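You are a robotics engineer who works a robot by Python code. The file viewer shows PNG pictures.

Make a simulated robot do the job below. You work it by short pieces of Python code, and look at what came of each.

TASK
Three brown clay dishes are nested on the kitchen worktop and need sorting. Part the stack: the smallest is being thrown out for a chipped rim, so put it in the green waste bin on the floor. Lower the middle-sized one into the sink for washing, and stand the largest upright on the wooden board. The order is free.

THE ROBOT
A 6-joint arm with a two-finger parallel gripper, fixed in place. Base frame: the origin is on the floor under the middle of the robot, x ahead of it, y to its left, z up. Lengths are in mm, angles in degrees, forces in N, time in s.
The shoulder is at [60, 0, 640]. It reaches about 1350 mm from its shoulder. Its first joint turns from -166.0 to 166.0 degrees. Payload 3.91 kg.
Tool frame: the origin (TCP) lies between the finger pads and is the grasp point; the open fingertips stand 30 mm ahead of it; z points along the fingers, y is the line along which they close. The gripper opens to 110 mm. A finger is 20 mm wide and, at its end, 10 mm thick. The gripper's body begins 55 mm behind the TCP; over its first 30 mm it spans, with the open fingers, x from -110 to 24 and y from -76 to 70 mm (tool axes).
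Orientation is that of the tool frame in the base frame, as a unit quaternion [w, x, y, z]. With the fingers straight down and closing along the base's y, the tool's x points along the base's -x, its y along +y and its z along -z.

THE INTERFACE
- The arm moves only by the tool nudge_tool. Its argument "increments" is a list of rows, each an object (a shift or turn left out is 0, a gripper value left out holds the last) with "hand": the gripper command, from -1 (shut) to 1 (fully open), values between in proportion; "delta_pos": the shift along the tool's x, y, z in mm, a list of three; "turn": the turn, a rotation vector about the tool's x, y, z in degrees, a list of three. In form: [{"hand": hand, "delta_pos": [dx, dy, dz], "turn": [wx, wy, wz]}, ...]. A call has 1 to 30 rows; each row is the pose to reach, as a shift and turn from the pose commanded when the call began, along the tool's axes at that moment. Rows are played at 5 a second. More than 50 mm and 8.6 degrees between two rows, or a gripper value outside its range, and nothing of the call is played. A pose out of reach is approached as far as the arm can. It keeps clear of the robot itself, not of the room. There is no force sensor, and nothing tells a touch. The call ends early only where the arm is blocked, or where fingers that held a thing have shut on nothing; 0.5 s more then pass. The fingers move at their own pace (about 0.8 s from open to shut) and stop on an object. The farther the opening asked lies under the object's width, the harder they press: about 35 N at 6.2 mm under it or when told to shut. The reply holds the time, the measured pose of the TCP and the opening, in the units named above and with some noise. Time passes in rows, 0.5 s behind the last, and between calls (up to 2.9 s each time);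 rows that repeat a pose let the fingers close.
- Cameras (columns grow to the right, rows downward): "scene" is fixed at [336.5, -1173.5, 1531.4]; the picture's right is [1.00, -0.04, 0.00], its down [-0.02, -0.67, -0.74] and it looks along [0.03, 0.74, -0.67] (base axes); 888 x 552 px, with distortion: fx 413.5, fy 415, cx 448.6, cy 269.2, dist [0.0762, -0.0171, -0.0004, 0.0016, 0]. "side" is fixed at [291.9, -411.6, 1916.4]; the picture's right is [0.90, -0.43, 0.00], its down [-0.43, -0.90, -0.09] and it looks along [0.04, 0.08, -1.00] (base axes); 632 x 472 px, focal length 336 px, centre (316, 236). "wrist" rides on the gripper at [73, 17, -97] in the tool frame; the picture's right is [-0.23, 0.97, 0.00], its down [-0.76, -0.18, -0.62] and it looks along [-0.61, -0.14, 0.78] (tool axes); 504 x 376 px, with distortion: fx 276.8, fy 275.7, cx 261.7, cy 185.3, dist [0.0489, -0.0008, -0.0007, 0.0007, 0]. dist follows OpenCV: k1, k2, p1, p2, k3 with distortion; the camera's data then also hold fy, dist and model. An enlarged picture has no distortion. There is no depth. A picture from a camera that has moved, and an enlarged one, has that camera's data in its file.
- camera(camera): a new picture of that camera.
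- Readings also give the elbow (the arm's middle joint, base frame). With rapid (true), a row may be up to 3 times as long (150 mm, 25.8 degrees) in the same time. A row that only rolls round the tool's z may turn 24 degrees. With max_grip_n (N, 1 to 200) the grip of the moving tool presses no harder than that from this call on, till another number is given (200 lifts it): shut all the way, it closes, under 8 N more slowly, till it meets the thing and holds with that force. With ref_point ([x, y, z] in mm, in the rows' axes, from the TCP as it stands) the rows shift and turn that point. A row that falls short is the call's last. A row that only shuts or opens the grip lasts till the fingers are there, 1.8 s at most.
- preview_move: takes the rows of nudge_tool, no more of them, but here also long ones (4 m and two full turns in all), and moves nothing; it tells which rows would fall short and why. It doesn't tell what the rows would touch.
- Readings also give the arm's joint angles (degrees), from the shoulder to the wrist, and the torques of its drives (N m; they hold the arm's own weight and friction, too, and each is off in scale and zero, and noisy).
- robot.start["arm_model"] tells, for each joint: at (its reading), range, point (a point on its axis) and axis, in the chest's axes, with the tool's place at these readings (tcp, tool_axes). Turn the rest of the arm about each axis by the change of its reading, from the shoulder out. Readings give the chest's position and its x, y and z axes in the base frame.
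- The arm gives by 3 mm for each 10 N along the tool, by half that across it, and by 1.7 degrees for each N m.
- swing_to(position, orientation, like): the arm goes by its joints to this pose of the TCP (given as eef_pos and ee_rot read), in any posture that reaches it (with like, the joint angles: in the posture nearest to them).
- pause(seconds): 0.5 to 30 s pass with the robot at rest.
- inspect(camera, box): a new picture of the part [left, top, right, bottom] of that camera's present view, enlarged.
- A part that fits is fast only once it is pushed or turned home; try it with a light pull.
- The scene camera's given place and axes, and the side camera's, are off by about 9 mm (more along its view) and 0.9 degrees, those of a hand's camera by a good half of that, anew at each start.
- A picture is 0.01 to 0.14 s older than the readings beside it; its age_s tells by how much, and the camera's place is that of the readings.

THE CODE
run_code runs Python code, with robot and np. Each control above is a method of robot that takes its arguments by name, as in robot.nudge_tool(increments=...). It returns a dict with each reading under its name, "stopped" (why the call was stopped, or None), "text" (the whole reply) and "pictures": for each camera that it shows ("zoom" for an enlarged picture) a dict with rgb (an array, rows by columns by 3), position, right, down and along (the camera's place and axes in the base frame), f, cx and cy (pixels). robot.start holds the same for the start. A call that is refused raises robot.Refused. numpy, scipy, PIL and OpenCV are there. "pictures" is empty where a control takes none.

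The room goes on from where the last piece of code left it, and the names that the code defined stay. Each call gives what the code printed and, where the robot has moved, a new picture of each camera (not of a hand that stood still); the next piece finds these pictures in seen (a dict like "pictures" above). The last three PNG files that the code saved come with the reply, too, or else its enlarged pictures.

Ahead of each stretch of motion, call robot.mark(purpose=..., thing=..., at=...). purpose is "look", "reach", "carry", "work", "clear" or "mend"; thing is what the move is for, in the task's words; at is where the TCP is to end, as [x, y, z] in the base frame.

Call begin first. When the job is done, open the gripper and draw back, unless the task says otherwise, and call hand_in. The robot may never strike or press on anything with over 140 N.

Request:
begin()

```text
The code runs in /workdir/runs/start0.
time: 0.0
eef_pos: [23.3, -675.4, 1143.9]
ee_rot: [-0.001, 0.0, 1.0, -0.001]
grip_width: 110.0
joint angles: [93.2, 9.1, 0.0, 71.6, 0.1, 99.0, -93.2]
joint torques: [-2.04, -23.23, -2.94, -17.59, 0.43, -0.28, -0.2]
elbow: [52.5, -137.7, 1220.3]
chest position: [59.7, -1.8, 638.9]
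chest axes: [[1.0, 0.0004, -0.0008], [-0.0004, 1.0, 0.0028], [0.0008, -0.0028, 1.0]]
at 0 s; pictures: scene, wrist, side
```

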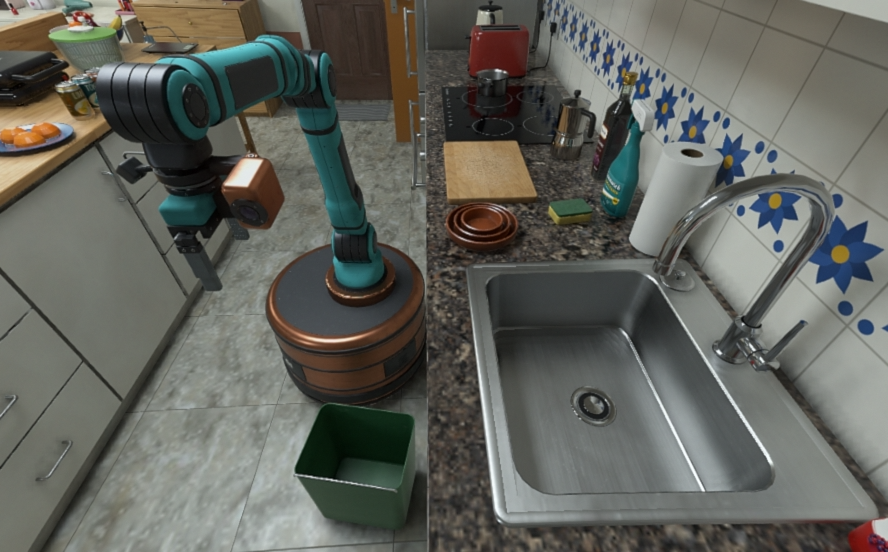

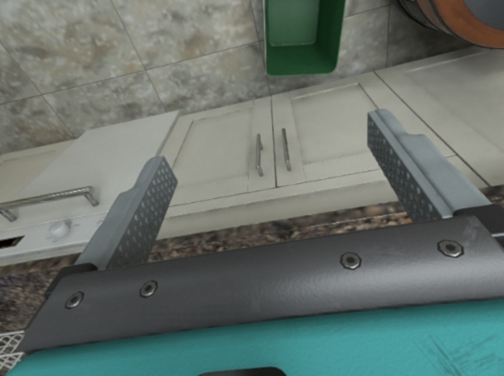

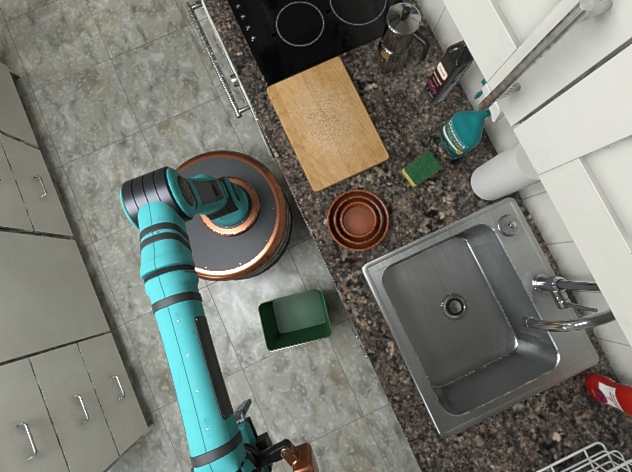

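```python
import json
print(robot.start.keys())
print(robot.start['arm_model'])
for k,v in robot.start['pictures'].items():
    print(k,{a:b for a,b in v.items() if a!='rgb'})
z1=robot.inspect(camera='scene',box=[432,185,532,265])
z2=robot.inspect(camera='side',box=[315,180,405,260])
for z in (z1,z2):
    print(z['text'])
    for k,v in z['pictures'].items():
        print(k,v['rgb'].shape,{a:b for a,b in v.items() if a!='rgb'})
```

```text
dict_keys(['stopped', 'text', 'time', 'eef_pos', 'ee_rot', 'grip_width', 'joint angles', 'joint torques', 'elbow', 'chest position', 'chest axes', 'pictures', 'arm_model'])
{'at': [93.21, 9.13, 0.0, 71.63, 0.08, 98.99, -93.22], 'range': [[-164.0, 164.0], [-84.0, 118.0], [0.0, 0.0], [2.0, 147.0], [-164.0, 164.0], [-115.0, 115.0], [-172.0, 172.0]], 'point': [[-0.4, 1.4, -149.4], [-0.5, 1.8, 0.6], [-2.2, -25.9, 176.2], [-8.8, -136.1, 578.9], [-18.1, -301.0, 653.1], [-38.7, -667.5, 713.9], [-38.5, -668.0, 643.9]], 'axis': [[0.0008, -0.0028, -1.0], [0.9984, -0.0559, 0.0009], [0.0, 0.0, 0.0], [0.9984, -0.0559, 0.0009], [-0.0553, -0.985, 0.1633], [0.9984, -0.0557, 0.0023], [0.0019, -0.0073, -1.0]], 'slides': [False, False, False, False, False, False, False], 'tcp': [-38.3, -669.0, 508.9], 'tool_axes': [[-1.0, -0.0004, -0.0019], [-0.0004, 1.0, -0.0073], [0.0019, -0.0073, -1.0]]}
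scene {'position': array([  336.5, -1173.5,  1531.4]), 'right': array([ 0.9993, -0.0363,  0.    ]), 'down': array([-0.0242, -0.6682, -0.7436]), 'along': array([ 0.027 ,  0.7431, -0.6686]), 'f': 413.5, 'cx': 448.6, 'cy': 269.2, 'fy': 415.0, 'dist': array([ 0.0762, -0.0171, -0.0004,  0.0016,  0.    ]), 'model': 'radial', 'age_s': 0.108}
wrist {'position': array([ -48. , -659.2, 1240.9]), 'right': array([ 0.226 ,  0.9741, -0.0029]), 'down': array([ 0.7613, -0.1748,  0.6243]), 'along': array([ 0.6077, -0.1433, -0.7812]), 'f': 276.8, 'cx': 261.7, 'cy': 185.3, 'fy': 275.7, 'dist': array([ 0.0489, -0.0008, -0.0007,  0.0007,  0.    ]), 'model': 'radial', 'age_s': 0.023}
side {'position': array([ 291.9, -411.6, 1916.4]), 'right': array([ 0.9034, -0.4289,  0.    ]), 'down': array([-0.427 , -0.8995, -0.0926]), 'along': array([ 0.0397,  0.0837, -0.9957]), 'f': 336.3, 'cx': 316.0, 'cy': 236.0, 'age_s': 0.126}
6.92 times; it has an f, cx and cy of its own
zoom (549, 888, 3) {'position': array([  336.5, -1173.5,  1531.4]), 'right': array([ 0.9993, -0.0363,  0.    ]), 'down': array([-0.0242, -0.6682, -0.7436]), 'along': array([ 0.027 ,  0.7431, -0.6686]), 'f': 2860.7, 'cx': 214.0, 'cy': 578.1, 'age_s': 0.108}
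5.90 times; it has an f, cx and cy of its own
zoom (472, 632, 3) {'position': array([ 291.9, -411.6, 1916.4]), 'right': array([ 0.9034, -0.4289,  0.    ]), 'down': array([-0.427 , -0.8995, -0.0926]), 'along': array([ 0.0397,  0.0837, -0.9957]), 'f': 1984.2, 'cx': 56.4, 'cy': 330.4, 'age_s': 0.126}
at 0 s; pictures: 002_zoom.png, 003_zoom.png
```

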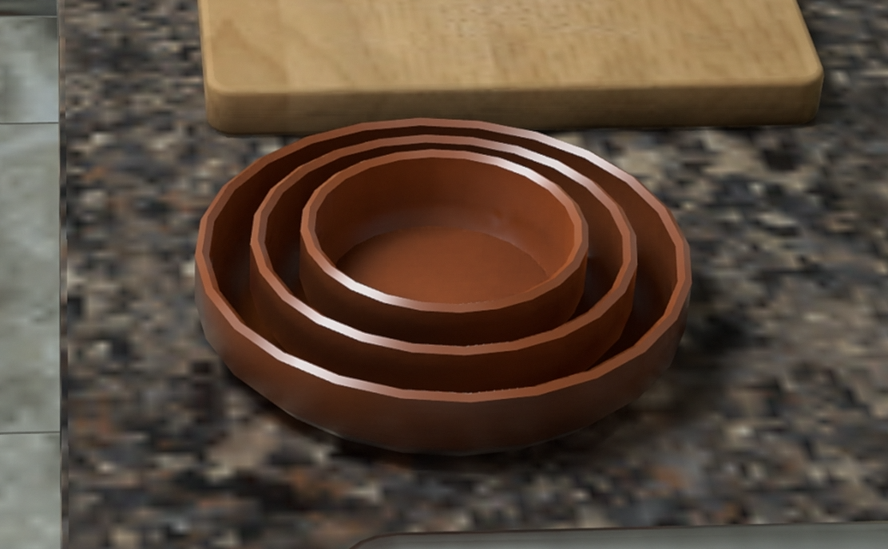

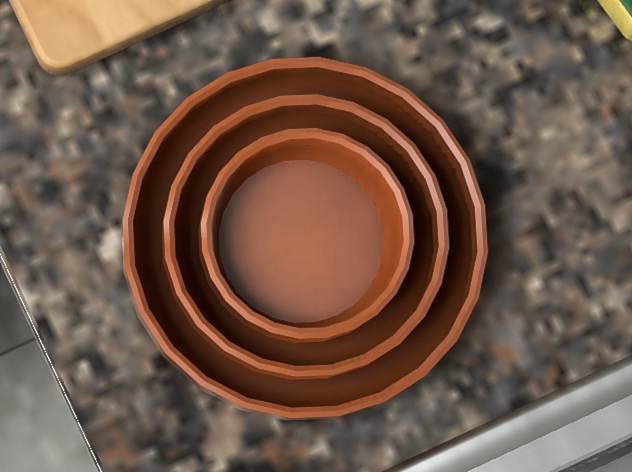

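```python
import cv2
from PIL import Image
from scipy.spatial.transform import Rotation as Rot
from scipy.optimize import least_squares
S0=robot.start['pictures']
def ray(c,u,v):
    if 'dist' in c and c['dist'] is not None:
        K=np.array([[c['f'],0,c['cx']],[0,c.get('fy',c['f']),c['cy']],[0,0,1.]])
        p=cv2.undistortPoints(np.array([[[u,v]]],float),K,np.array(c['dist'],float))[0,0]
    else:
        p=np.array([(u-c['cx'])/c['f'],(v-c['cy'])/c.get('fy',c['f'])])
    d=p[0]*np.array(c['right'])+p[1]*np.array(c['down'])+np.array(c['along'])
    return np.array(c['position'],float),d/np.linalg.norm(d)
def proj(c,P):
    P=np.atleast_2d(P)-np.array(c['position'])
    X=np.stack([P@c['right'],P@c['down'],P@c['along']],1)
    K=np.array([[c['f'],0,c['cx']],[0,c.get('fy',c['f']),c['cy']],[0,0,1.]])
    d=np.array(c['dist'],float) if c.get('dist') is not None else np.zeros(5)
    return cv2.projectPoints(X,np.zeros(3),np.zeros(3),K,d)[0][:,0]
def atz(c,u,v,z):
    o,d=ray(c,u,v);return o+d*(z-o[2])/d[2]
def tri(*rs):
    A=np.zeros((3,3));b=np.zeros(3)
    for o,d in rs:
        M=np.eye(3)-np.outer(d,d);A+=M;b+=M@o
    p=np.linalg.solve(A,b)
    return p,[np.linalg.norm(np.cross(p-o,d)) for o,d in rs]
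np.set_printoptions(precision=1,suppress=True)
Z1=z1['pictures']['zoom'];Z2=z2['pictures']['zoom']
print(tri(ray(Z1,444,229),ray(Z2,307,234)))
print(tri(ray(Z1,444,240),ray(Z2,306,236)))
print(tri(ray(Z1,444,254),ray(Z2,305,238)))
zb1=robot.inspect(camera='scene',box=[425,125,565,215])['pictures']['zoom']
zb2=robot.inspect(camera='side',box=[235,45,425,200])['pictures']['zoom']
zs1=robot.inspect(camera='side',box=[345,185,625,445])['pictures']['zoom']
```

```text
(array([ 455.4, -339.9,  946.4]), [np.float64(7.155730971192978), np.float64(7.155730971192824)])
(array([ 455.5, -340.3,  941.9]), [np.float64(7.006793273627015), np.float64(7.006793273627162)])
(array([ 455.7, -340.6,  936. ]), [np.float64(6.93238745184312), np.float64(6.932387451843031)])
at 0 s; pictures: 004_zoom.png, 005_zoom.png, 006_zoom.png
```

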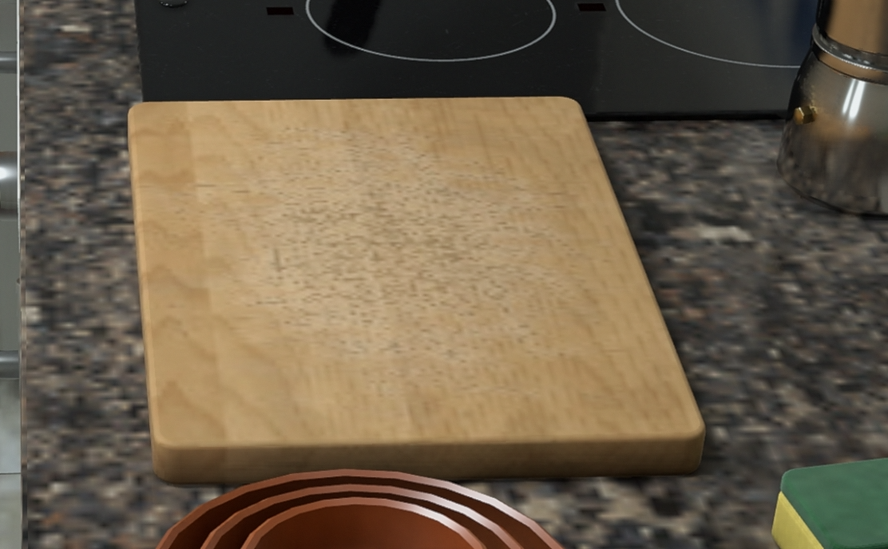

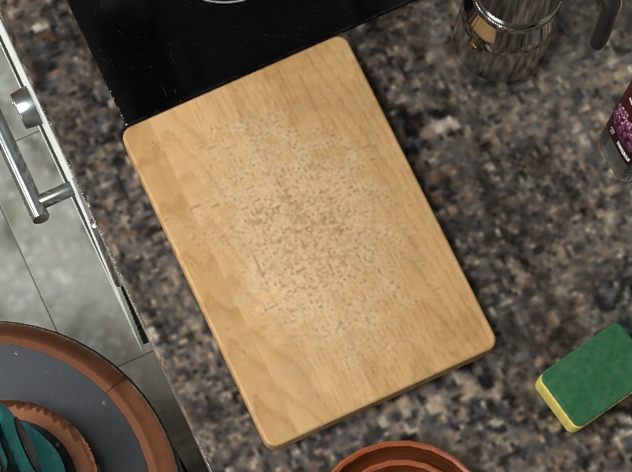

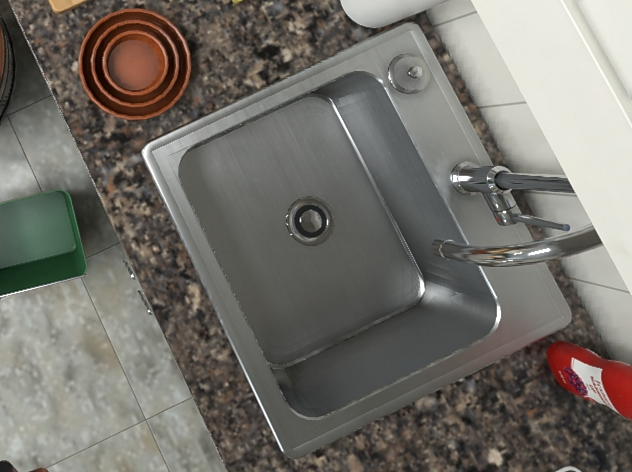

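```python
zs2=robot.inspect(camera='scene',box=[440,235,888,540])['pictures']['zoom']
zn1=robot.inspect(camera='scene',box=[260,385,450,540])['pictures']['zoom']
zn2=robot.inspect(camera='side',box=[245,275,345,365])['pictures']['zoom']
```

```text
at 0 s; pictures: 007_zoom.png, 008_zoom.png, 009_zoom.png
```

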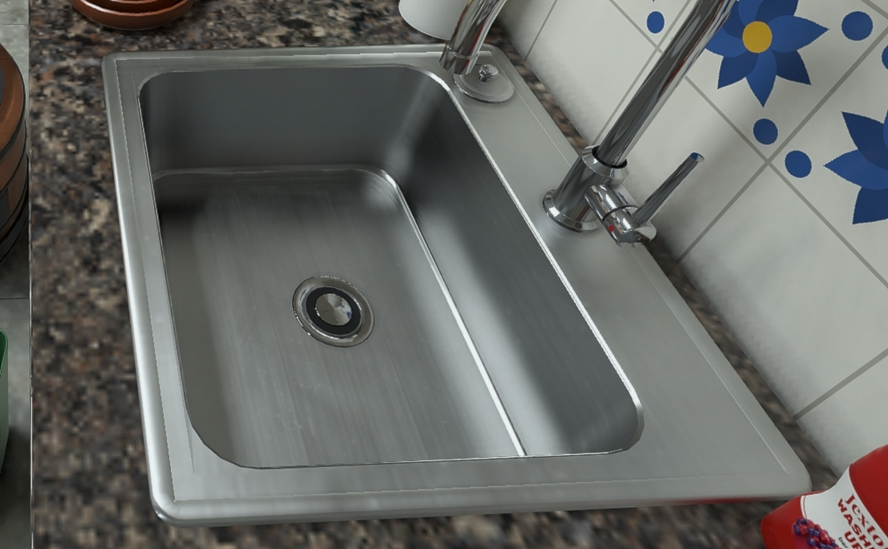

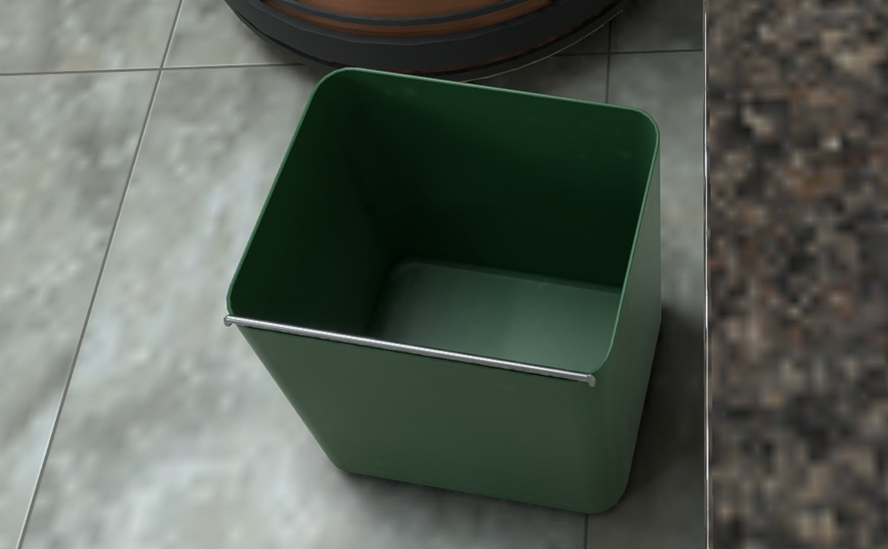

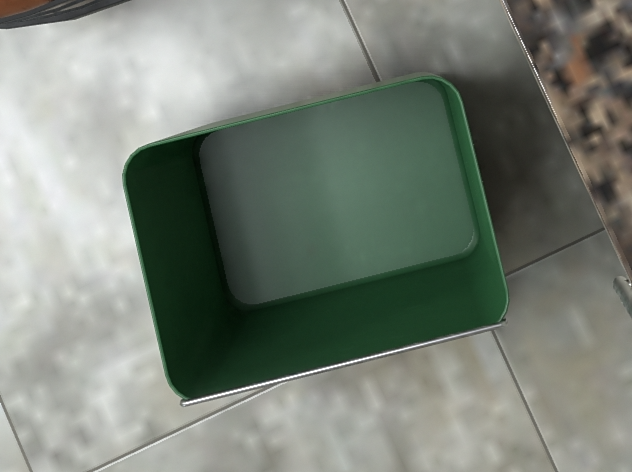

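```python
zg1=robot.inspect(camera='scene',box=[110,150,310,300])['pictures']['zoom']
zg2=robot.inspect(camera='side',box=[190,372,330,472])['pictures']['zoom']
zg3=robot.inspect(camera='wrist',box=[220,0,400,130])['pictures']['zoom']
```

```text
at 0 s; pictures: 010_zoom.png, 011_zoom.png, 012_zoom.png
```

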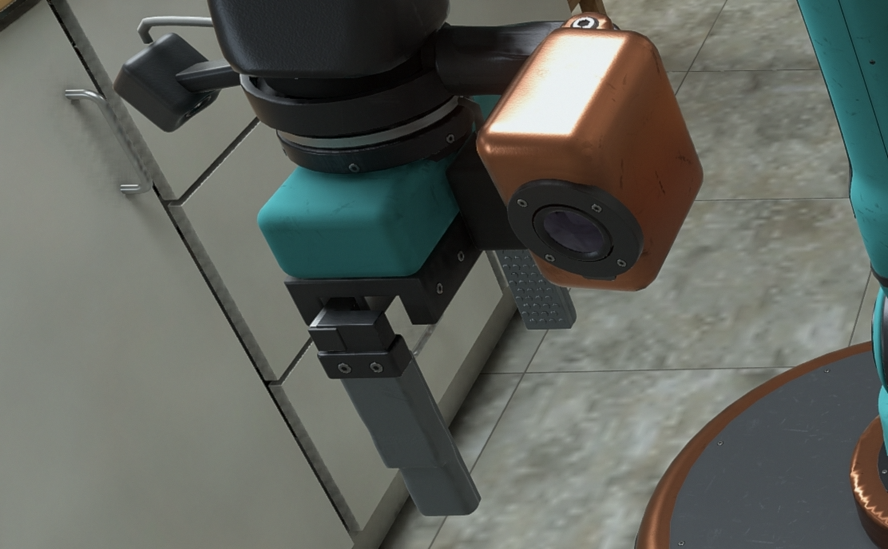

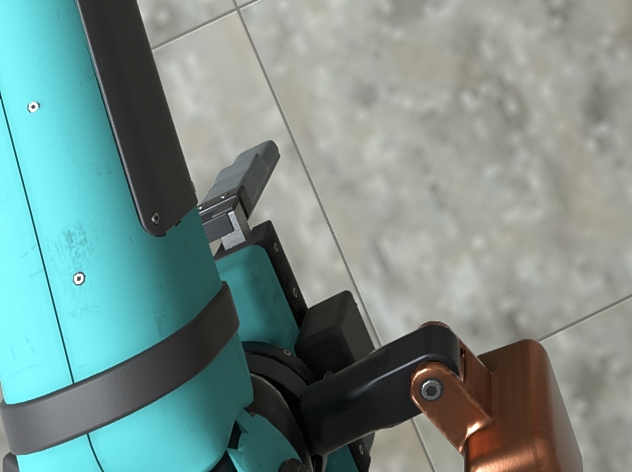

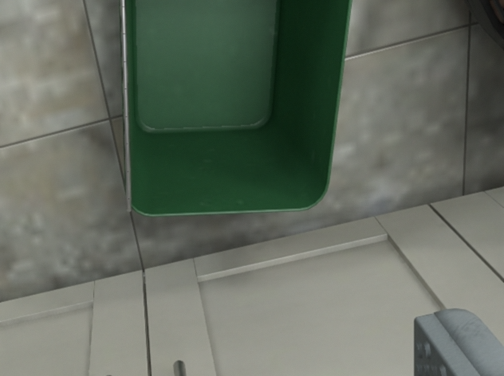

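```python
def corr(c,p):
    c=dict(c);R=Rot.from_rotvec(np.radians(p[3:6])).as_matrix()
    c['position']=np.array(c['position'])+p[:3]
    for k in('right','down','along'):c[k]=R@np.array(c[k])
    return c
obs={ 'bTL':[(0,zb1,128,102),(1,zb2,121,130)],'bTR':[(0,zb1,577,96),(1,zb2,344,33)],
'bBR':[(0,zb1,707,435),(1,zb2,499,345)],'bBL':[(0,zb1,153,447),(1,zb2,270,448)],
'rodL':[(0,zn1,228,320),(1,zn2,183,403)],'rodR':[(0,zn1,592,379),(1,zn2,503,323),(2,zg3,129,210)],
'drain':[(0,zs2,333,310),(1,zs1,310,220)],
'knob':[(0,zs2,487,71),(1,zs1,415,71)],
'lever':[(0,zs2,697,157),(1,zs1,567,228)],
'small':[(0,Z1,444,229),(1,Z2,307,234)],
}
known=[(0,zg1,445,515,[23.3,-740.4,1113.9]),(0,zg1,550,328,[23.3,-620.4,1113.9]),(1,zg2,256,146,[23.3,-610.4,1113.9])]
for ci,c,u,v,P in known: print(proj(c,np.array(P)),u,v)
names=list(obs)
x0=np.concatenate([np.zeros(18)]+[tri(*[ray(c,u,v) for _,c,u,v in obs[n]])[0] for n in names])
def res(x):
    r=[]
    for i in range(3):
        s=1 if i<2 else .55
        r+=list(x[6*i:6*i+3]/(6*s))+list(x[6*i+3:6*i+6]/(.55*s))
    for j,n in enumerate(names):
        for ci,c,u,v in obs[n]:
            r+=list((proj(corr(c,x[6*ci:6*ci+6]),x[18+3*j:21+3*j])[0]-[u,v])/2.5)
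    for ci,c,u,v,P in known:
        r+=list((proj(corr(c,x[6*ci:6*ci+6]),np.array(P))[0]-[u,v])/4)
    return np.array(r)
sol=least_squares(res,x0)
np.set_printoptions(precision=2,suppress=True)
print(sol.x[:18].reshape(3,6),sol.cost)
for j,n in enumerate(names):print(n,x0[18+3*j:21+3*j],sol.x[18+3*j:21+3*j])
CP=sol.x[:18].reshape(3,6)
```

```text
[[452.2 510.3]] 445 515
[[554.1 319.5]] 550 328
[[259.2 130.2]] 256 146
[[-0.04 -7.19  5.09  0.37 -0.4  -0.33]
 [-1.37  1.85 -7.64  0.42  0.01  0.77]
 [-1.18 -0.63 -0.31 -0.08  0.17 -0.03]] 5.17696026786039
bTL [378.92 161.05 909.63] [379.72 165.36 918.6 ]
bTR [627.86 154.74 914.08] [629.93 165.05 919.12]
bBR [ 623.68 -211.04  925.24] [ 628.12 -198.75  925.  ]
bBL [ 377.   -206.98  920.24] [ 379.11 -198.22  923.24]
rodL [ -67.6  -669.44  332.86] [ -63.63 -660.35  323.59]
rodR [ 216.19 -720.65  342.06] [ 220.   -714.78  323.92]
drain [ 654.62 -732.    753.83] [ 666.94 -720.1   735.36]
knob [ 852.23 -541.66  938.91] [ 865.16 -527.79  929.14]
lever [ 853.33 -795.23 1079.78] [ 869.6  -785.7  1067.69]
small [ 455.44 -339.95  946.41] [ 459.15 -329.33  946.32]
at 0 s; pictures: none, as the robot has not moved
```

```python
C=lambda c,i:corr(c,CP[i])
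A1,A2=C(Z1,0),C(Z2,1)
def up(c,box,s,name):
    im=Image.fromarray(c['rgb']).crop(box);im=im.resize((im.width*s,im.height*s),Image.LANCZOS);im.save(name)
rim={'S':([(301,228),(588,232),(444,150),(446,312)],[(201,234),(414,234),(307,128),(307,340)]),
'M':([(251,240),(637,255),(435,134),(455,354)],[(163,236),(449,236),(306,94),(306,378)]),
'L':([(196,255),(691,270),(430,118),(460,402)],[(123,238),(487,238),(305,57),(305,418)])}
for k,(a,b) in rim.items():
    def r(x):
        return [np.linalg.norm(atz(c,u,v,x[2])[:2]-x[:2])-x[3] for c,pts in((A1,a),(A2,b)) for u,v in pts]
    s=least_squares(r,[459,-330,940,60]);print(k,s.x,s.fun)
print('bottom front of large',[atz(A1,455,453,z) for z in (895,900)])
print('board lower edge',[atz(C(zb1,0),600,475,z) for z in (890,895,900)], atz(C(zb1,0),600,438,923))
B1,B2=C(zs2,0),C(zs1,1)
print('sink rim corners',tri(ray(B1,104,53),ray(B2,141,147)),tri(ray(B1,158,522),ray(B2,289,460)),tri(ray(B1,815,492),ray(B2,574,322)))
for n,(u,v) in dict(f1=(141,110),f2=(186,410),far1=(180,70),far2=(400,65),b1=(455,100),b2=(636,400),n1=(260,467),n2=(600,453)).items():print(n,atz(B1,u,v,905))
for n,(u,v) in dict(a=(170,177),b=(375,172),c=(410,215),d=(520,450)).items():print('floor',n,atz(B1,u,v,737))
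for n,(u,v) in dict(a=(335,105),b=(420,275),c=(400,312),d=(285,365)).items():print('floor side',n,atz(B2,u,v,737))
print('spout',tri(ray(B1,455,68),ray(B2,438,247)))
print('arch top', tri(ray(C(S0['scene'],0),770,184),ray(B2,530,253)))
N1,N2=C(zn1,0),C(zn2,1)
for n,a,b in [('TL',(327,63),(116,151)),('TR',(664,112),(455,66)),('BR',(605,378),(514,321)),('BL',(222,315),(172,404))]:
    print('bin',n,tri(ray(N1,*a),ray(N2,*b)))
for uv in [(195,135),(440,76),(483,250),(235,309)]:print('bin floor',atz(N2,*uv,5))
print('counter edge',atz(C(S0['scene'],0),427,300,897),atz(C(S0['scene'],0),428,540,897),atz(N2,505,0,897))
```

```text
S [ 459.26 -329.15  946.69   51.84] [-0.27  0.04 -0.69 -0.74  0.4   0.14  0.48  0.64]
M [ 459.14 -329.13  942.08   69.9 ] [-0.46  0.03 -0.77 -0.83  0.6   0.2   0.5   0.74]
L [ 459.34 -328.84  936.41   89.66] [-0.14  0.05 -0.74 -0.81  0.4   0.26  0.43  0.55]
bottom front of large [array([ 459.69, -394.21,  895.  ]), array([ 458.73, -400.34,  900.  ])]
board lower edge [array([ 587.8 , -175.65,  890.  ]), array([ 585.85, -183.42,  895.  ]), array([ 583.91, -191.2 ,  900.  ])] [ 580.19 -196.55  923.  ]
sink rim corners (array([ 414.53, -455.13,  907.7 ]), [np.float64(0.048225151666760745), np.float64(0.048225151666708516)]) (array([ 414.67, -986.48,  910.74]), [np.float64(0.7367009809848492), np.float64(0.7367009809849412)]) (array([ 915.02, -986.74,  912.76]), [np.float64(1.1054082232847935), np.float64(1.1054082232847409)])
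f1 [ 450.2  -554.73  905.  ]
f2 [ 448.34 -903.07  905.  ]
far1 [ 506.02 -487.2   905.  ]
far2 [ 781.48 -487.46  905.  ]
b1 [ 824.07 -551.25  905.  ]
b2 [ 825.43 -909.47  905.  ]
n1 [ 499.2  -949.47  905.  ]
n2 [ 771.45 -949.74  905.  ]
floor a [ 505.34 -516.55  737.  ]
floor b [ 785.65 -517.98  737.  ]
floor c [ 806.35 -590.84  737.  ]
floor d [ 808.01 -882.28  737.  ]
floor side a [ 809.05 -545.54  737.  ]
floor side b [ 807.49 -895.5   737.  ]
floor side c [ 742.2  -939.45  737.  ]
floor side d [ 505.33 -935.42  737.  ]
spout (array([ 680.28, -719.25, 1111.15]), [np.float64(0.5246589903380433), np.float64(0.5246589903383425)])
arch top (array([ 727.66, -727.28, 1251.11]), [np.float64(28.355509554083714), np.float64(28.355509554083852)])
bin TL (array([ -29.95, -437.05,  318.24]), [np.float64(1.2029636158527819), np.float64(1.202963615852789)])
bin TR (array([ 272.38, -494.99,  317.34]), [np.float64(1.6909840609074458), np.float64(1.690984060907516)])
bin BR (array([ 229.61, -716.28,  327.85]), [np.float64(0.830388935566914), np.float64(0.8303889355668423)])
bin BL (array([ -70.85, -656.61,  323.94]), [np.float64(1.9019943743380008), np.float64(1.901994374337856)])
bin floor [ -11.27 -462.32    5.  ]
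bin floor [ 251.85 -514.5     5.  ]
bin floor [ 217.22 -698.87    5.  ]
bin floor [ -46.14 -645.36    5.  ]
counter edge [ 320.49 -558.22  897.  ] [ 320.93 -996.55  897.  ] [ 321.53 -441.91  897.  ]
at 0 s; pictures: none, as the robot has not moved
```

```python
def gam(rgb,g=0.6): return (255*(rgb/255.)**g).astype(np.uint8)
im=Image.fromarray(gam(Z1['rgb'])).crop((180,100,720,480)).resize((1620,1140),Image.LANCZOS);im.save('a.png')
im=Image.fromarray(gam(Z2['rgb'])).crop((110,45,500,430)).resize((1170,1155),Image.LANCZOS);im.save('b.png')
f1=robot.inspect(camera='wrist',box=[100,140,200,230])['pictures']['zoom']
f2=robot.inspect(camera='wrist',box=[350,95,450,185])['pictures']['zoom']
Image.fromarray(np.hstack([f1['rgb'],f2['rgb']])).resize((2016,752),Image.LANCZOS).save('c.png')
print(tri(ray(C(zg1,0),587,22),ray(C(zg2,1),431,390)))
```

```text
(array([ 108.61, -676.58, 1288.61]), [np.float64(1.3519632475211687), np.float64(1.3519632475211654)])
at 0 s; pictures: a.png, b.png
```

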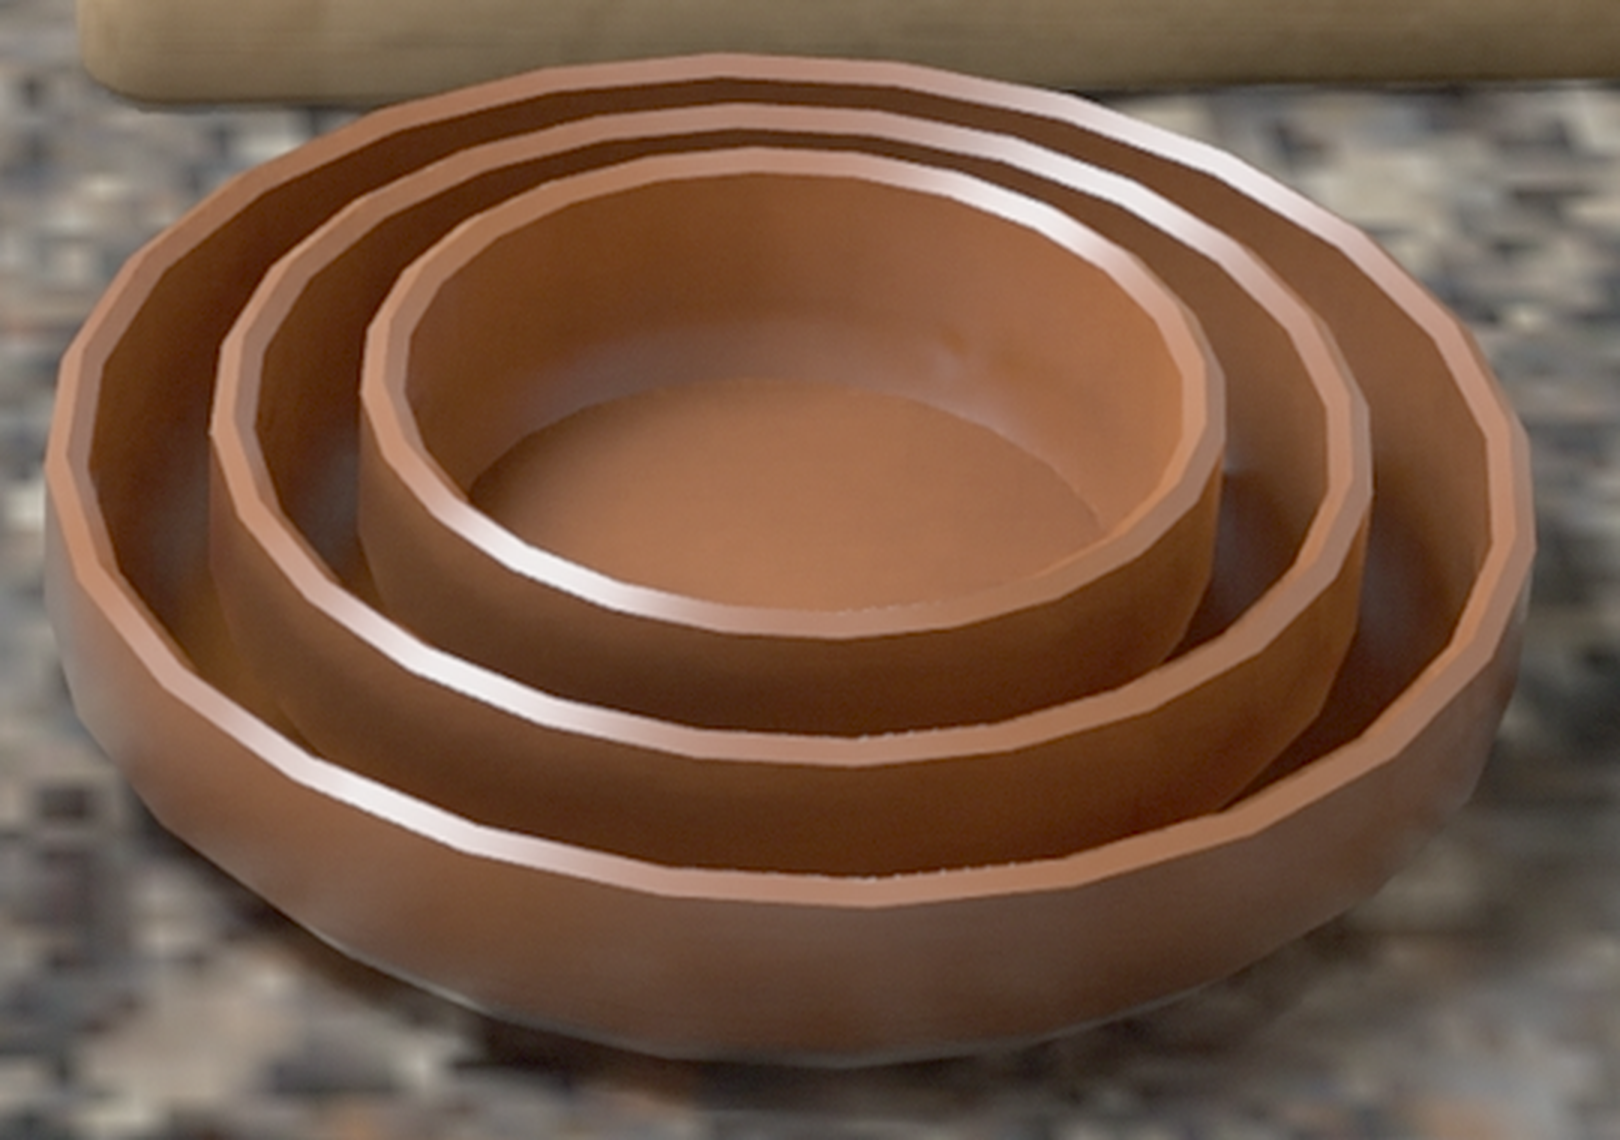

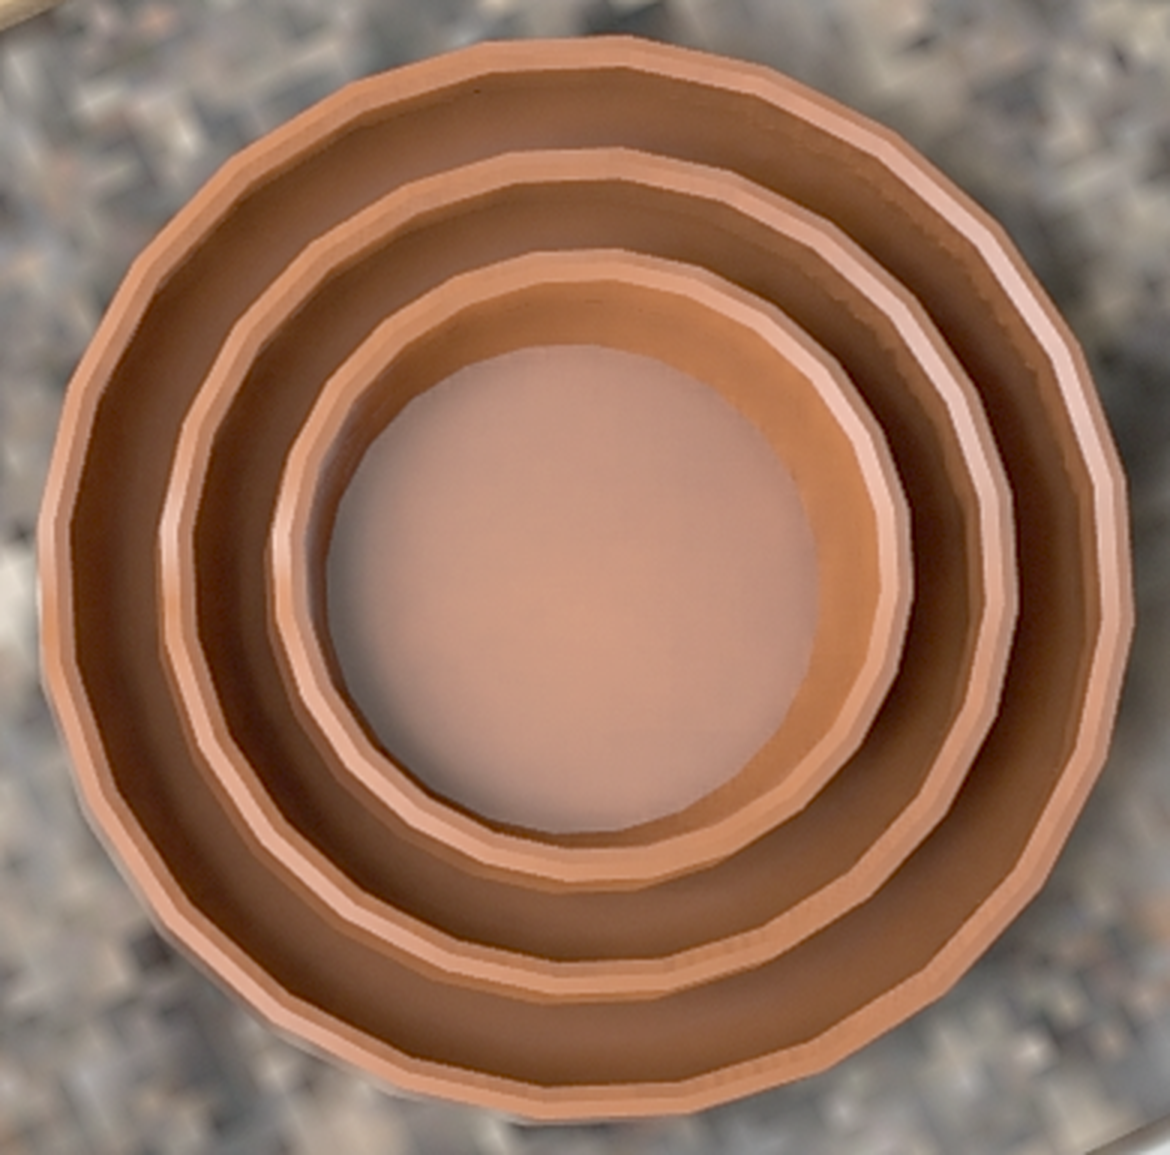

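View /workdir/runs/start0/c.png

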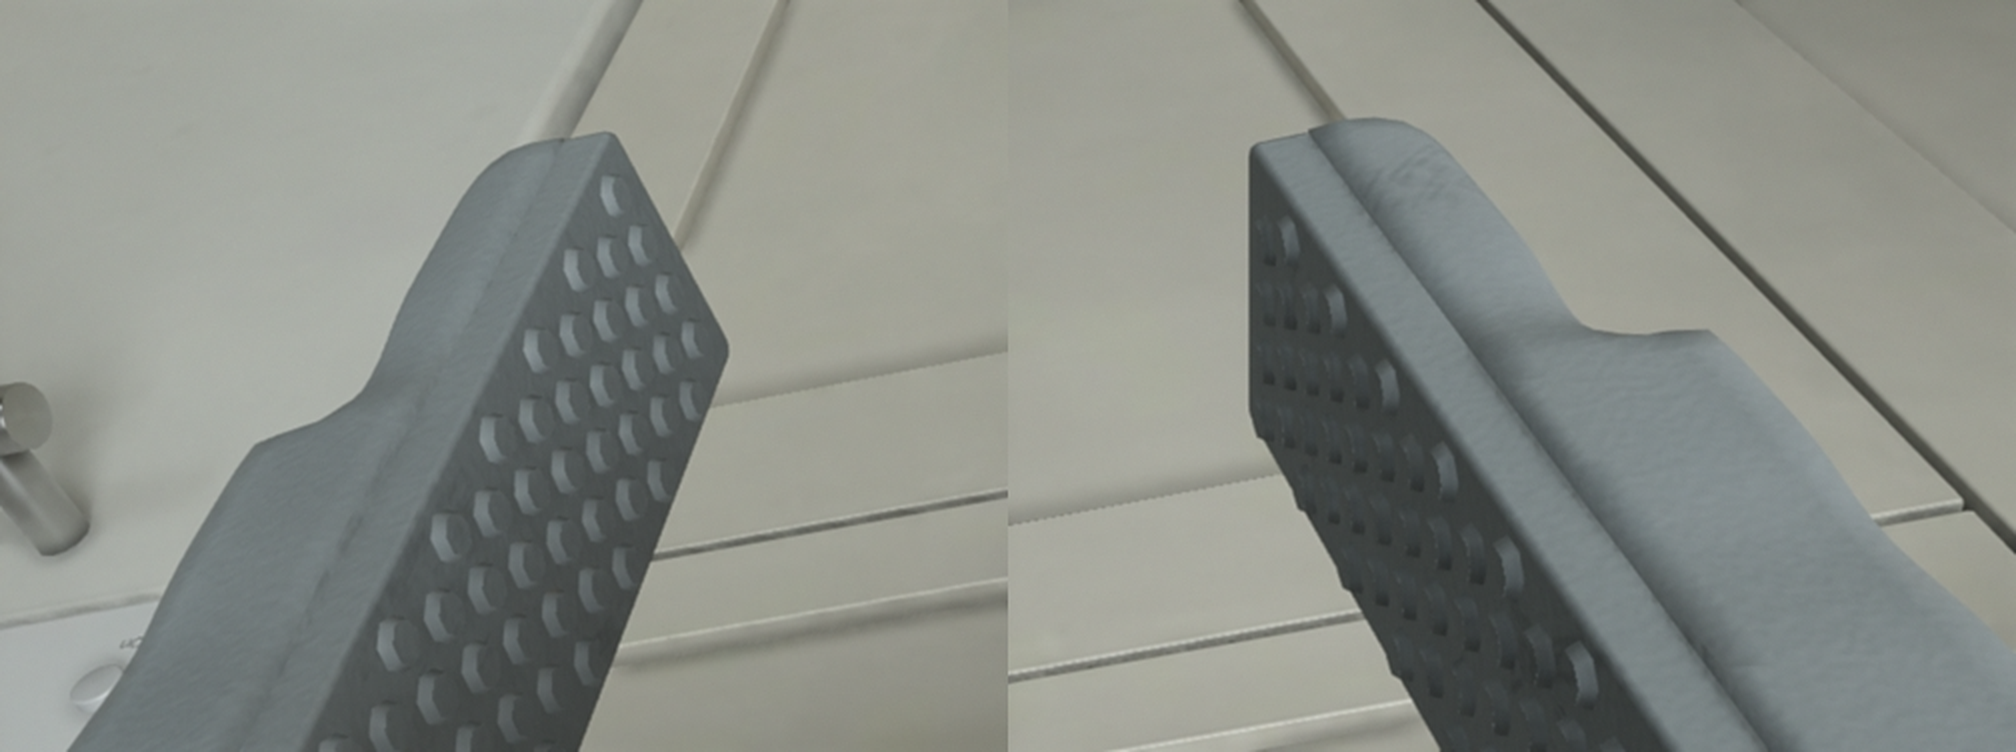

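```python
def q2R(q): return Rot.from_quat([q[1],q[2],q[3],q[0]]).as_matrix()
st=robot.start
p0=np.array(st['eef_pos']);R0=q2R(st['ee_rot'])
def totool(c,p,R):
    c=dict(c);c['position']=R.T@(np.array(c['position'])-p)
    for k in('right','down','along'):c[k]=R.T@np.array(c[k])
    return c
F1,F2=totool(f1,p0,R0),totool(f2,p0,R0)
print(F1['position'],F1['f'])
def atplane(c,u,v,ax,val):
    o,d=ray(c,u,v);return o+d*(val-o[ax])/d[ax]
for c,uv in((F1,(306,65)),(F1,(365,176)),(F2,(121,72.5)),(F2,(121,206))):print(atz(c,*uv,30))
print('profile')
for c,uv in((F1,(240,88)),(F1,(190,188)),(F1,(128,222)),(F2,(218,72)),(F2,(286,163)),(F2,(350,166))):print(atplane(c,*uv,0,9))
# vertex phase
for uv in [(629,36),(768,65),(893,130),(484,42),(1133,622),(1124,479),(697,1110)]:
    P=atz(A2,110+uv[0]/3,45+uv[1]/3,936.4)-[459.3,-328.9,0];a=np.degrees(np.arctan2(P[1],P[0]));print('L',a,a%15,np.hypot(*P[:2]))
for uv in [(622,250),(703,268),(537,252),(911,595)]:
    P=atz(A2,110+uv[0]/3,45+uv[1]/3,946.7)-[459.3,-329.1,0];a=np.degrees(np.arctan2(P[1],P[0]));print('S',a,a%15,np.hypot(*P[:2]))
for uv in [(622,148),(730,170),(508,151),(1018,600)]:
    P=atz(A2,110+uv[0]/3,45+uv[1]/3,942)-[459.3,-329.1,0];a=np.degrees(np.arctan2(P[1],P[0]));print('M',a,a%15,np.hypot(*P[:2]))

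RD=np.diag([-1.,1,-1])
def Ryaw(a,tilt=0): return Rot.from_euler('z',a,degrees=True).as_matrix()@RD@Rot.from_euler('x',tilt,degrees=True).as_matrix()
cmd={'p':p0.copy(),'R':RD.copy(),'w':110.}
from scipy.ndimage import gaussian_filter1d
def plan(wps,v=40,wmax=7,blend=25,minrows=3):
    """wps: list of (p,R,width). Smooth blended path, eased in and out."""
    P=[cmd['p']]+[np.array(w[0],float) for w in wps]
    RV=[np.zeros(3)]+[np.degrees(Rot.from_matrix(cmd['R'].T@w[1]).as_rotvec()) for w in wps]
    W=[cmd['w']]+[w[2] for w in wps]
    X=np.hstack([P,RV,np.array(W)[:,None]])
    d=[max(np.linalg.norm(P[i+1]-P[i]),np.linalg.norm(RV[i+1]-RV[i])*v/wmax,1e-3) for i in range(len(wps))]
    s=np.r_[0,np.cumsum(d)];N=2000;ss=np.linspace(0,s[-1],N)
    Y=np.stack([np.interp(ss,s,X[:,k]) for k in range(7)],1)
    if len(wps)>1 and blend>0:
        E=np.vstack([2*Y[0]-Y[:0:-1],Y,2*Y[-1]-Y[-2::-1]])
        Y=gaussian_filter1d(E,blend/(s[-1]/N),axis=0)[N-1:2*N-1]
    n=max(minrows,int(np.ceil(s[-1]/v))+3)
    t=np.linspace(0,n,N);ra=min(3,n/2)
    vel=np.sin(np.clip(np.minimum(t,n-t)/ra,0,1)*np.pi/2)**2
    cs=np.cumsum(vel);cs/=cs[-1]
    si=np.interp(np.arange(1,n+1),t,cs)*s[-1]
    Q=np.stack([np.interp(si,ss,Y[:,k]) for k in range(7)],1);Q[-1]=X[-1]
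    rows=[dict(hand=float(np.clip(q[6]/55-1,-1,1)),delta_pos=[float(a) for a in cmd['R'].T@(q[:3]-cmd['p'])],turn=[float(a) for a in q[3:6]]) for q in Q]
    return rows,Q
def go(wps,**k):
    mg=k.pop('max_grip_n',None)
    rows,Q=plan(wps,**k)
    r=robot.nudge_tool(increments=rows,**({'max_grip_n':mg} if mg else {}))
    cmd.update(p=np.array(wps[-1][0],float),R=wps[-1][1].copy(),w=wps[-1][2])
    print(len(rows),'rows; stopped:',r['stopped']);print(r['text'])
    print('err',np.array(r['eef_pos'])-cmd['p'],np.degrees(Rot.from_matrix(q2R(r['ee_rot'])@cmd['R'].T).as_rotvec()))
    return r
rows,Q=plan([([440,-295,1050],Ryaw(-10),26),([468,-283,1010],Ryaw(-10),26)])
print(len(rows),robot.preview_move(increments=rows)['text'])
```

```text
[ 71.49  16.01 -96.89] 1157.8
[  4.38 -53.75  30.  ]
[-14.33 -53.78  30.  ]
[ 4.86 52.6  30.  ]
[-13.28  52.68  30.  ]
profile
[  9.   -56.82  18.96]
[  9.   -55.85  -0.5 ]
[  9.   -61.37  -4.63]
[ 9.   58.96 17.87]
[ 9.   58.24 -1.52]
[ 9.   62.75 -3.96]
L 60.044949539924396 0.044949539924395765 90.53907324624804
L 45.11829015176206 0.1182901517620607 90.83396947461607
L 30.33844188565465 0.3384418856546496 90.62891117271445
L 75.37313278392615 0.37313278392615246 90.52445456554229
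L -29.857997374869157 0.14200262513084283 90.46889413632854
L -14.717076824582668 0.2829231754173325 90.46787858358628
L -103.66185402912076 1.3381459708792391 90.30960548849573
S 59.50677734357366 14.50677734357366 52.363286242884705
S 44.63129371122059 14.631293711220593 52.48622898382307
S 74.79314846871107 14.793148468711067 52.47254349308272
S -30.200117047193498 14.799882952806502 51.95732668431673
M 60.334082972544856 0.33408297254485575 70.41418529903389
M 45.547108030005155 0.5471080300051554 70.62335086660374
M 75.65566451294772 0.6556645129477232 70.78836432374312
M -28.874901333589197 1.1250986664108034 70.24593528614291
19 every row is in reach
at 0 s; pictures: scene, wrist, side
```

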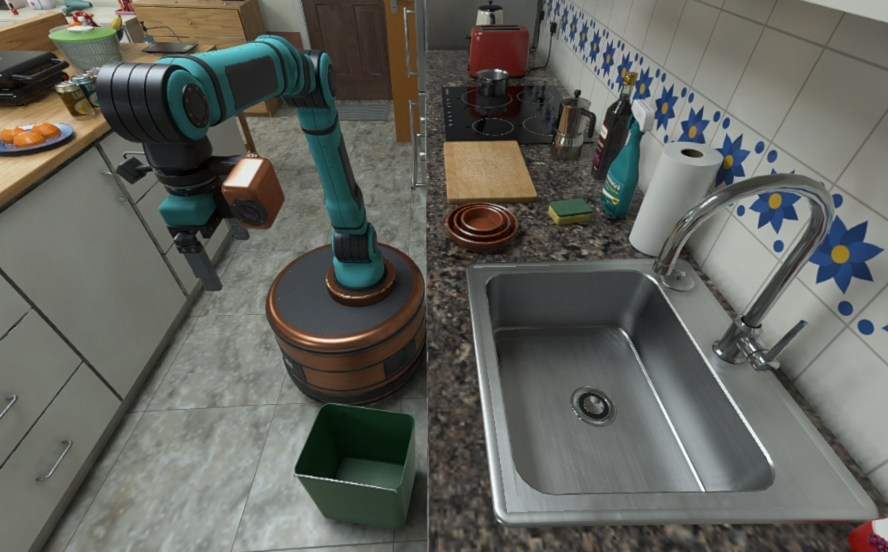

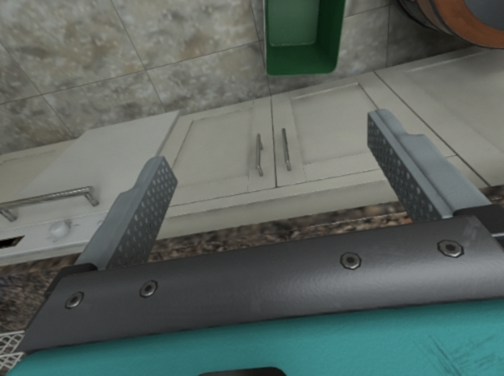

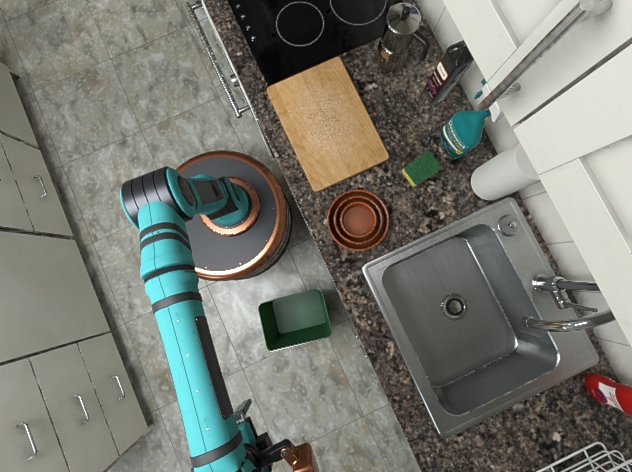

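```python
cen=np.array([459.3,-329.1]);ang=82.5
er=np.array([np.cos(np.radians(ang)),np.sin(np.radians(ang))])
RG=Ryaw(ang-90)
g=cen+46.2*er
robot.mark(purpose='reach',thing='smallest dish',at=[float(g[0]),float(g[1]),960.])
r=go([([g[0]-20,g[1]-15,1045],RG,14),([*g,1000],RG,14)])
w1=robot.inspect(camera='wrist',box=[90,0,380,240])['pictures']['zoom']
s1=robot.inspect(camera='scene',box=[432,150,542,255])['pictures']['zoom']
w2=robot.inspect(camera='wrist',box=[200,80,330,190])['pictures']['zoom']
r1=r
```

```text
19 rows; stopped: None
time: 5.1
eef_pos: [464.9, -283.2, 1003.1]
ee_rot: [0.002, 0.066, 0.998, -0.003]
grip_width: 15.8
joint angles: [35.0, -10.2, 0.0, 107.3, -0.2, 82.4, -27.4]
joint torques: [-1.01, -9.05, -1.53, -17.22, 0.38, -0.37, -0.09]
elbow: [11.6, 34.1, 1233.4]
joints allow a turn about the tool's z of: [200.0, -140.0]
chest position: [61.5, -0.7, 640.3]
chest axes: [[1.0, 0.0, -0.0019], [0.0, 1.0, 0.0007], [0.0019, -0.0007, 1.0]]
err [-0.43  0.1   3.1 ] [-0.36 -0.21 -0.07]
at 5 s; pictures: scene, wrist, side, 018_zoom.png, 019_zoom.png, 020_zoom.png
```

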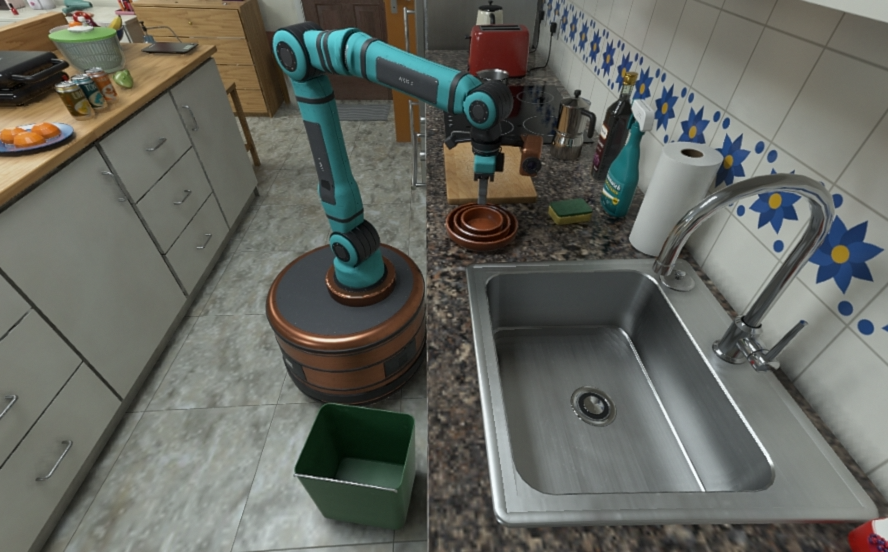

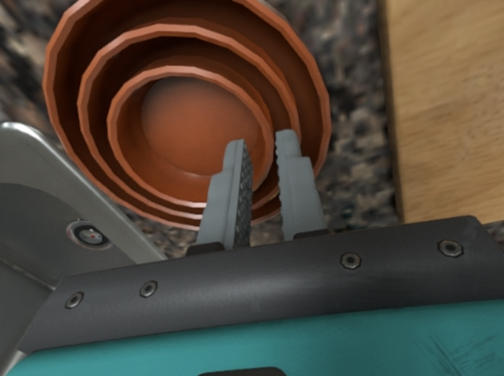

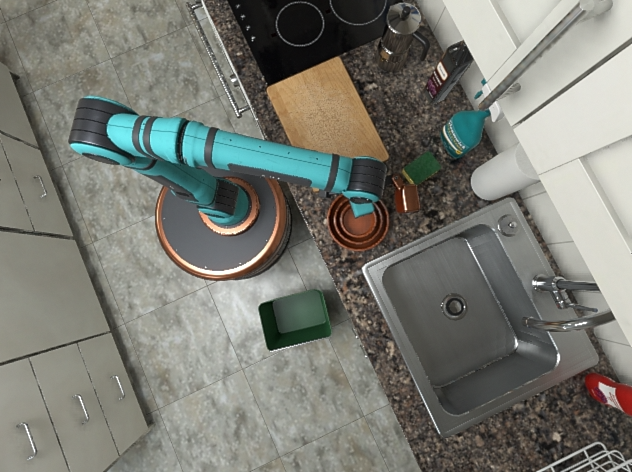

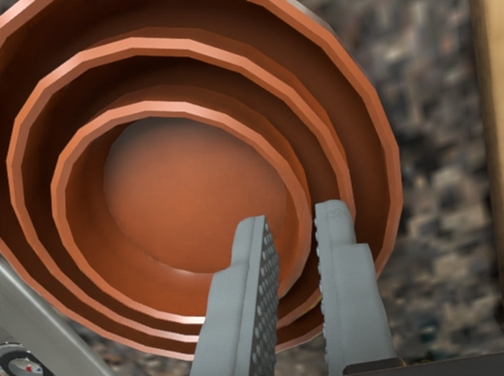

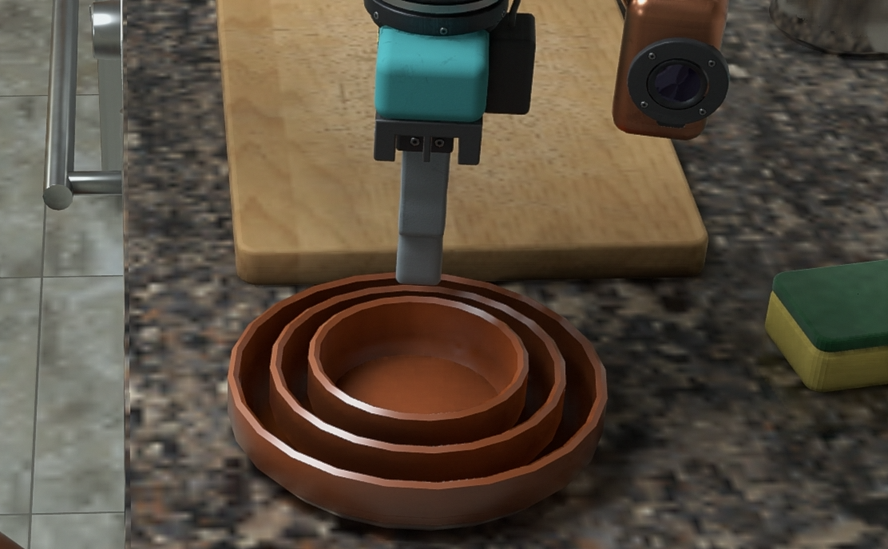

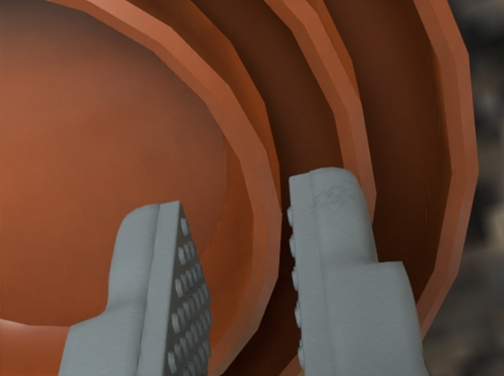

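```python
for i in range(5):
    c=robot.camera(camera='wrist')
    if i==0: print(c.keys(),c['text'])
    w=c['pictures']['wrist'];print(w['position'],w['along']*100,c.get('eef_pos'))
print(w1['position'],w2['position'],r1['pictures'].keys())
p1=np.array(r1['eef_pos']);R1=q2R(r1['ee_rot'])
for c,p,R in((w1,p1,R1),(f1,p0,R0)):
    t=totool(c,p,R);print(t['position'],t['right']*100,t['down']*100,t['along']*100)
Image.fromarray(gam(w1['rgb'],.8)).resize((1512,1128),Image.LANCZOS).save('a.png')
Image.fromarray(gam(w2['rgb'],.8)).resize((1512,1128),Image.LANCZOS).save('b.png')
s2=robot.inspect(camera='side',box=[310,150,440,255])['pictures']['zoom']
Image.fromarray(gam(s2['rgb'],.8)).resize((1264,944),Image.LANCZOS).save('c.png')
```

```text
dict_keys(['stopped', 'text', 'taken', 'pictures']) taken
[ 393.3 -256.5 1100. ] [ 58.5  -22.61 -77.88] None
[ 393.3 -256.5 1100. ] [ 58.5  -22.61 -77.88] None
[ 393.3 -256.5 1100. ] [ 58.5  -22.61 -77.88] None
[ 393.3 -256.5 1100. ] [ 58.5  -22.61 -77.88] None
[ 393.3 -256.5 1100. ] [ 58.5  -22.61 -77.88] None
[ 393.3 -256.5 1100. ] [ 393.3 -256.5 1100. ] dict_keys([])
[ 74.07  16.48 -97.32] [-22.81  97.36   0.07] [-76.19 -17.79 -62.29] [-60.63 -14.26  78.23]
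[ 71.49  16.01 -96.89] [-22.6   97.41   0.05] [-76.01 -17.6  -62.55] [-60.93 -14.17  78.03]
at 5 s; pictures: a.png, b.png, c.png
```

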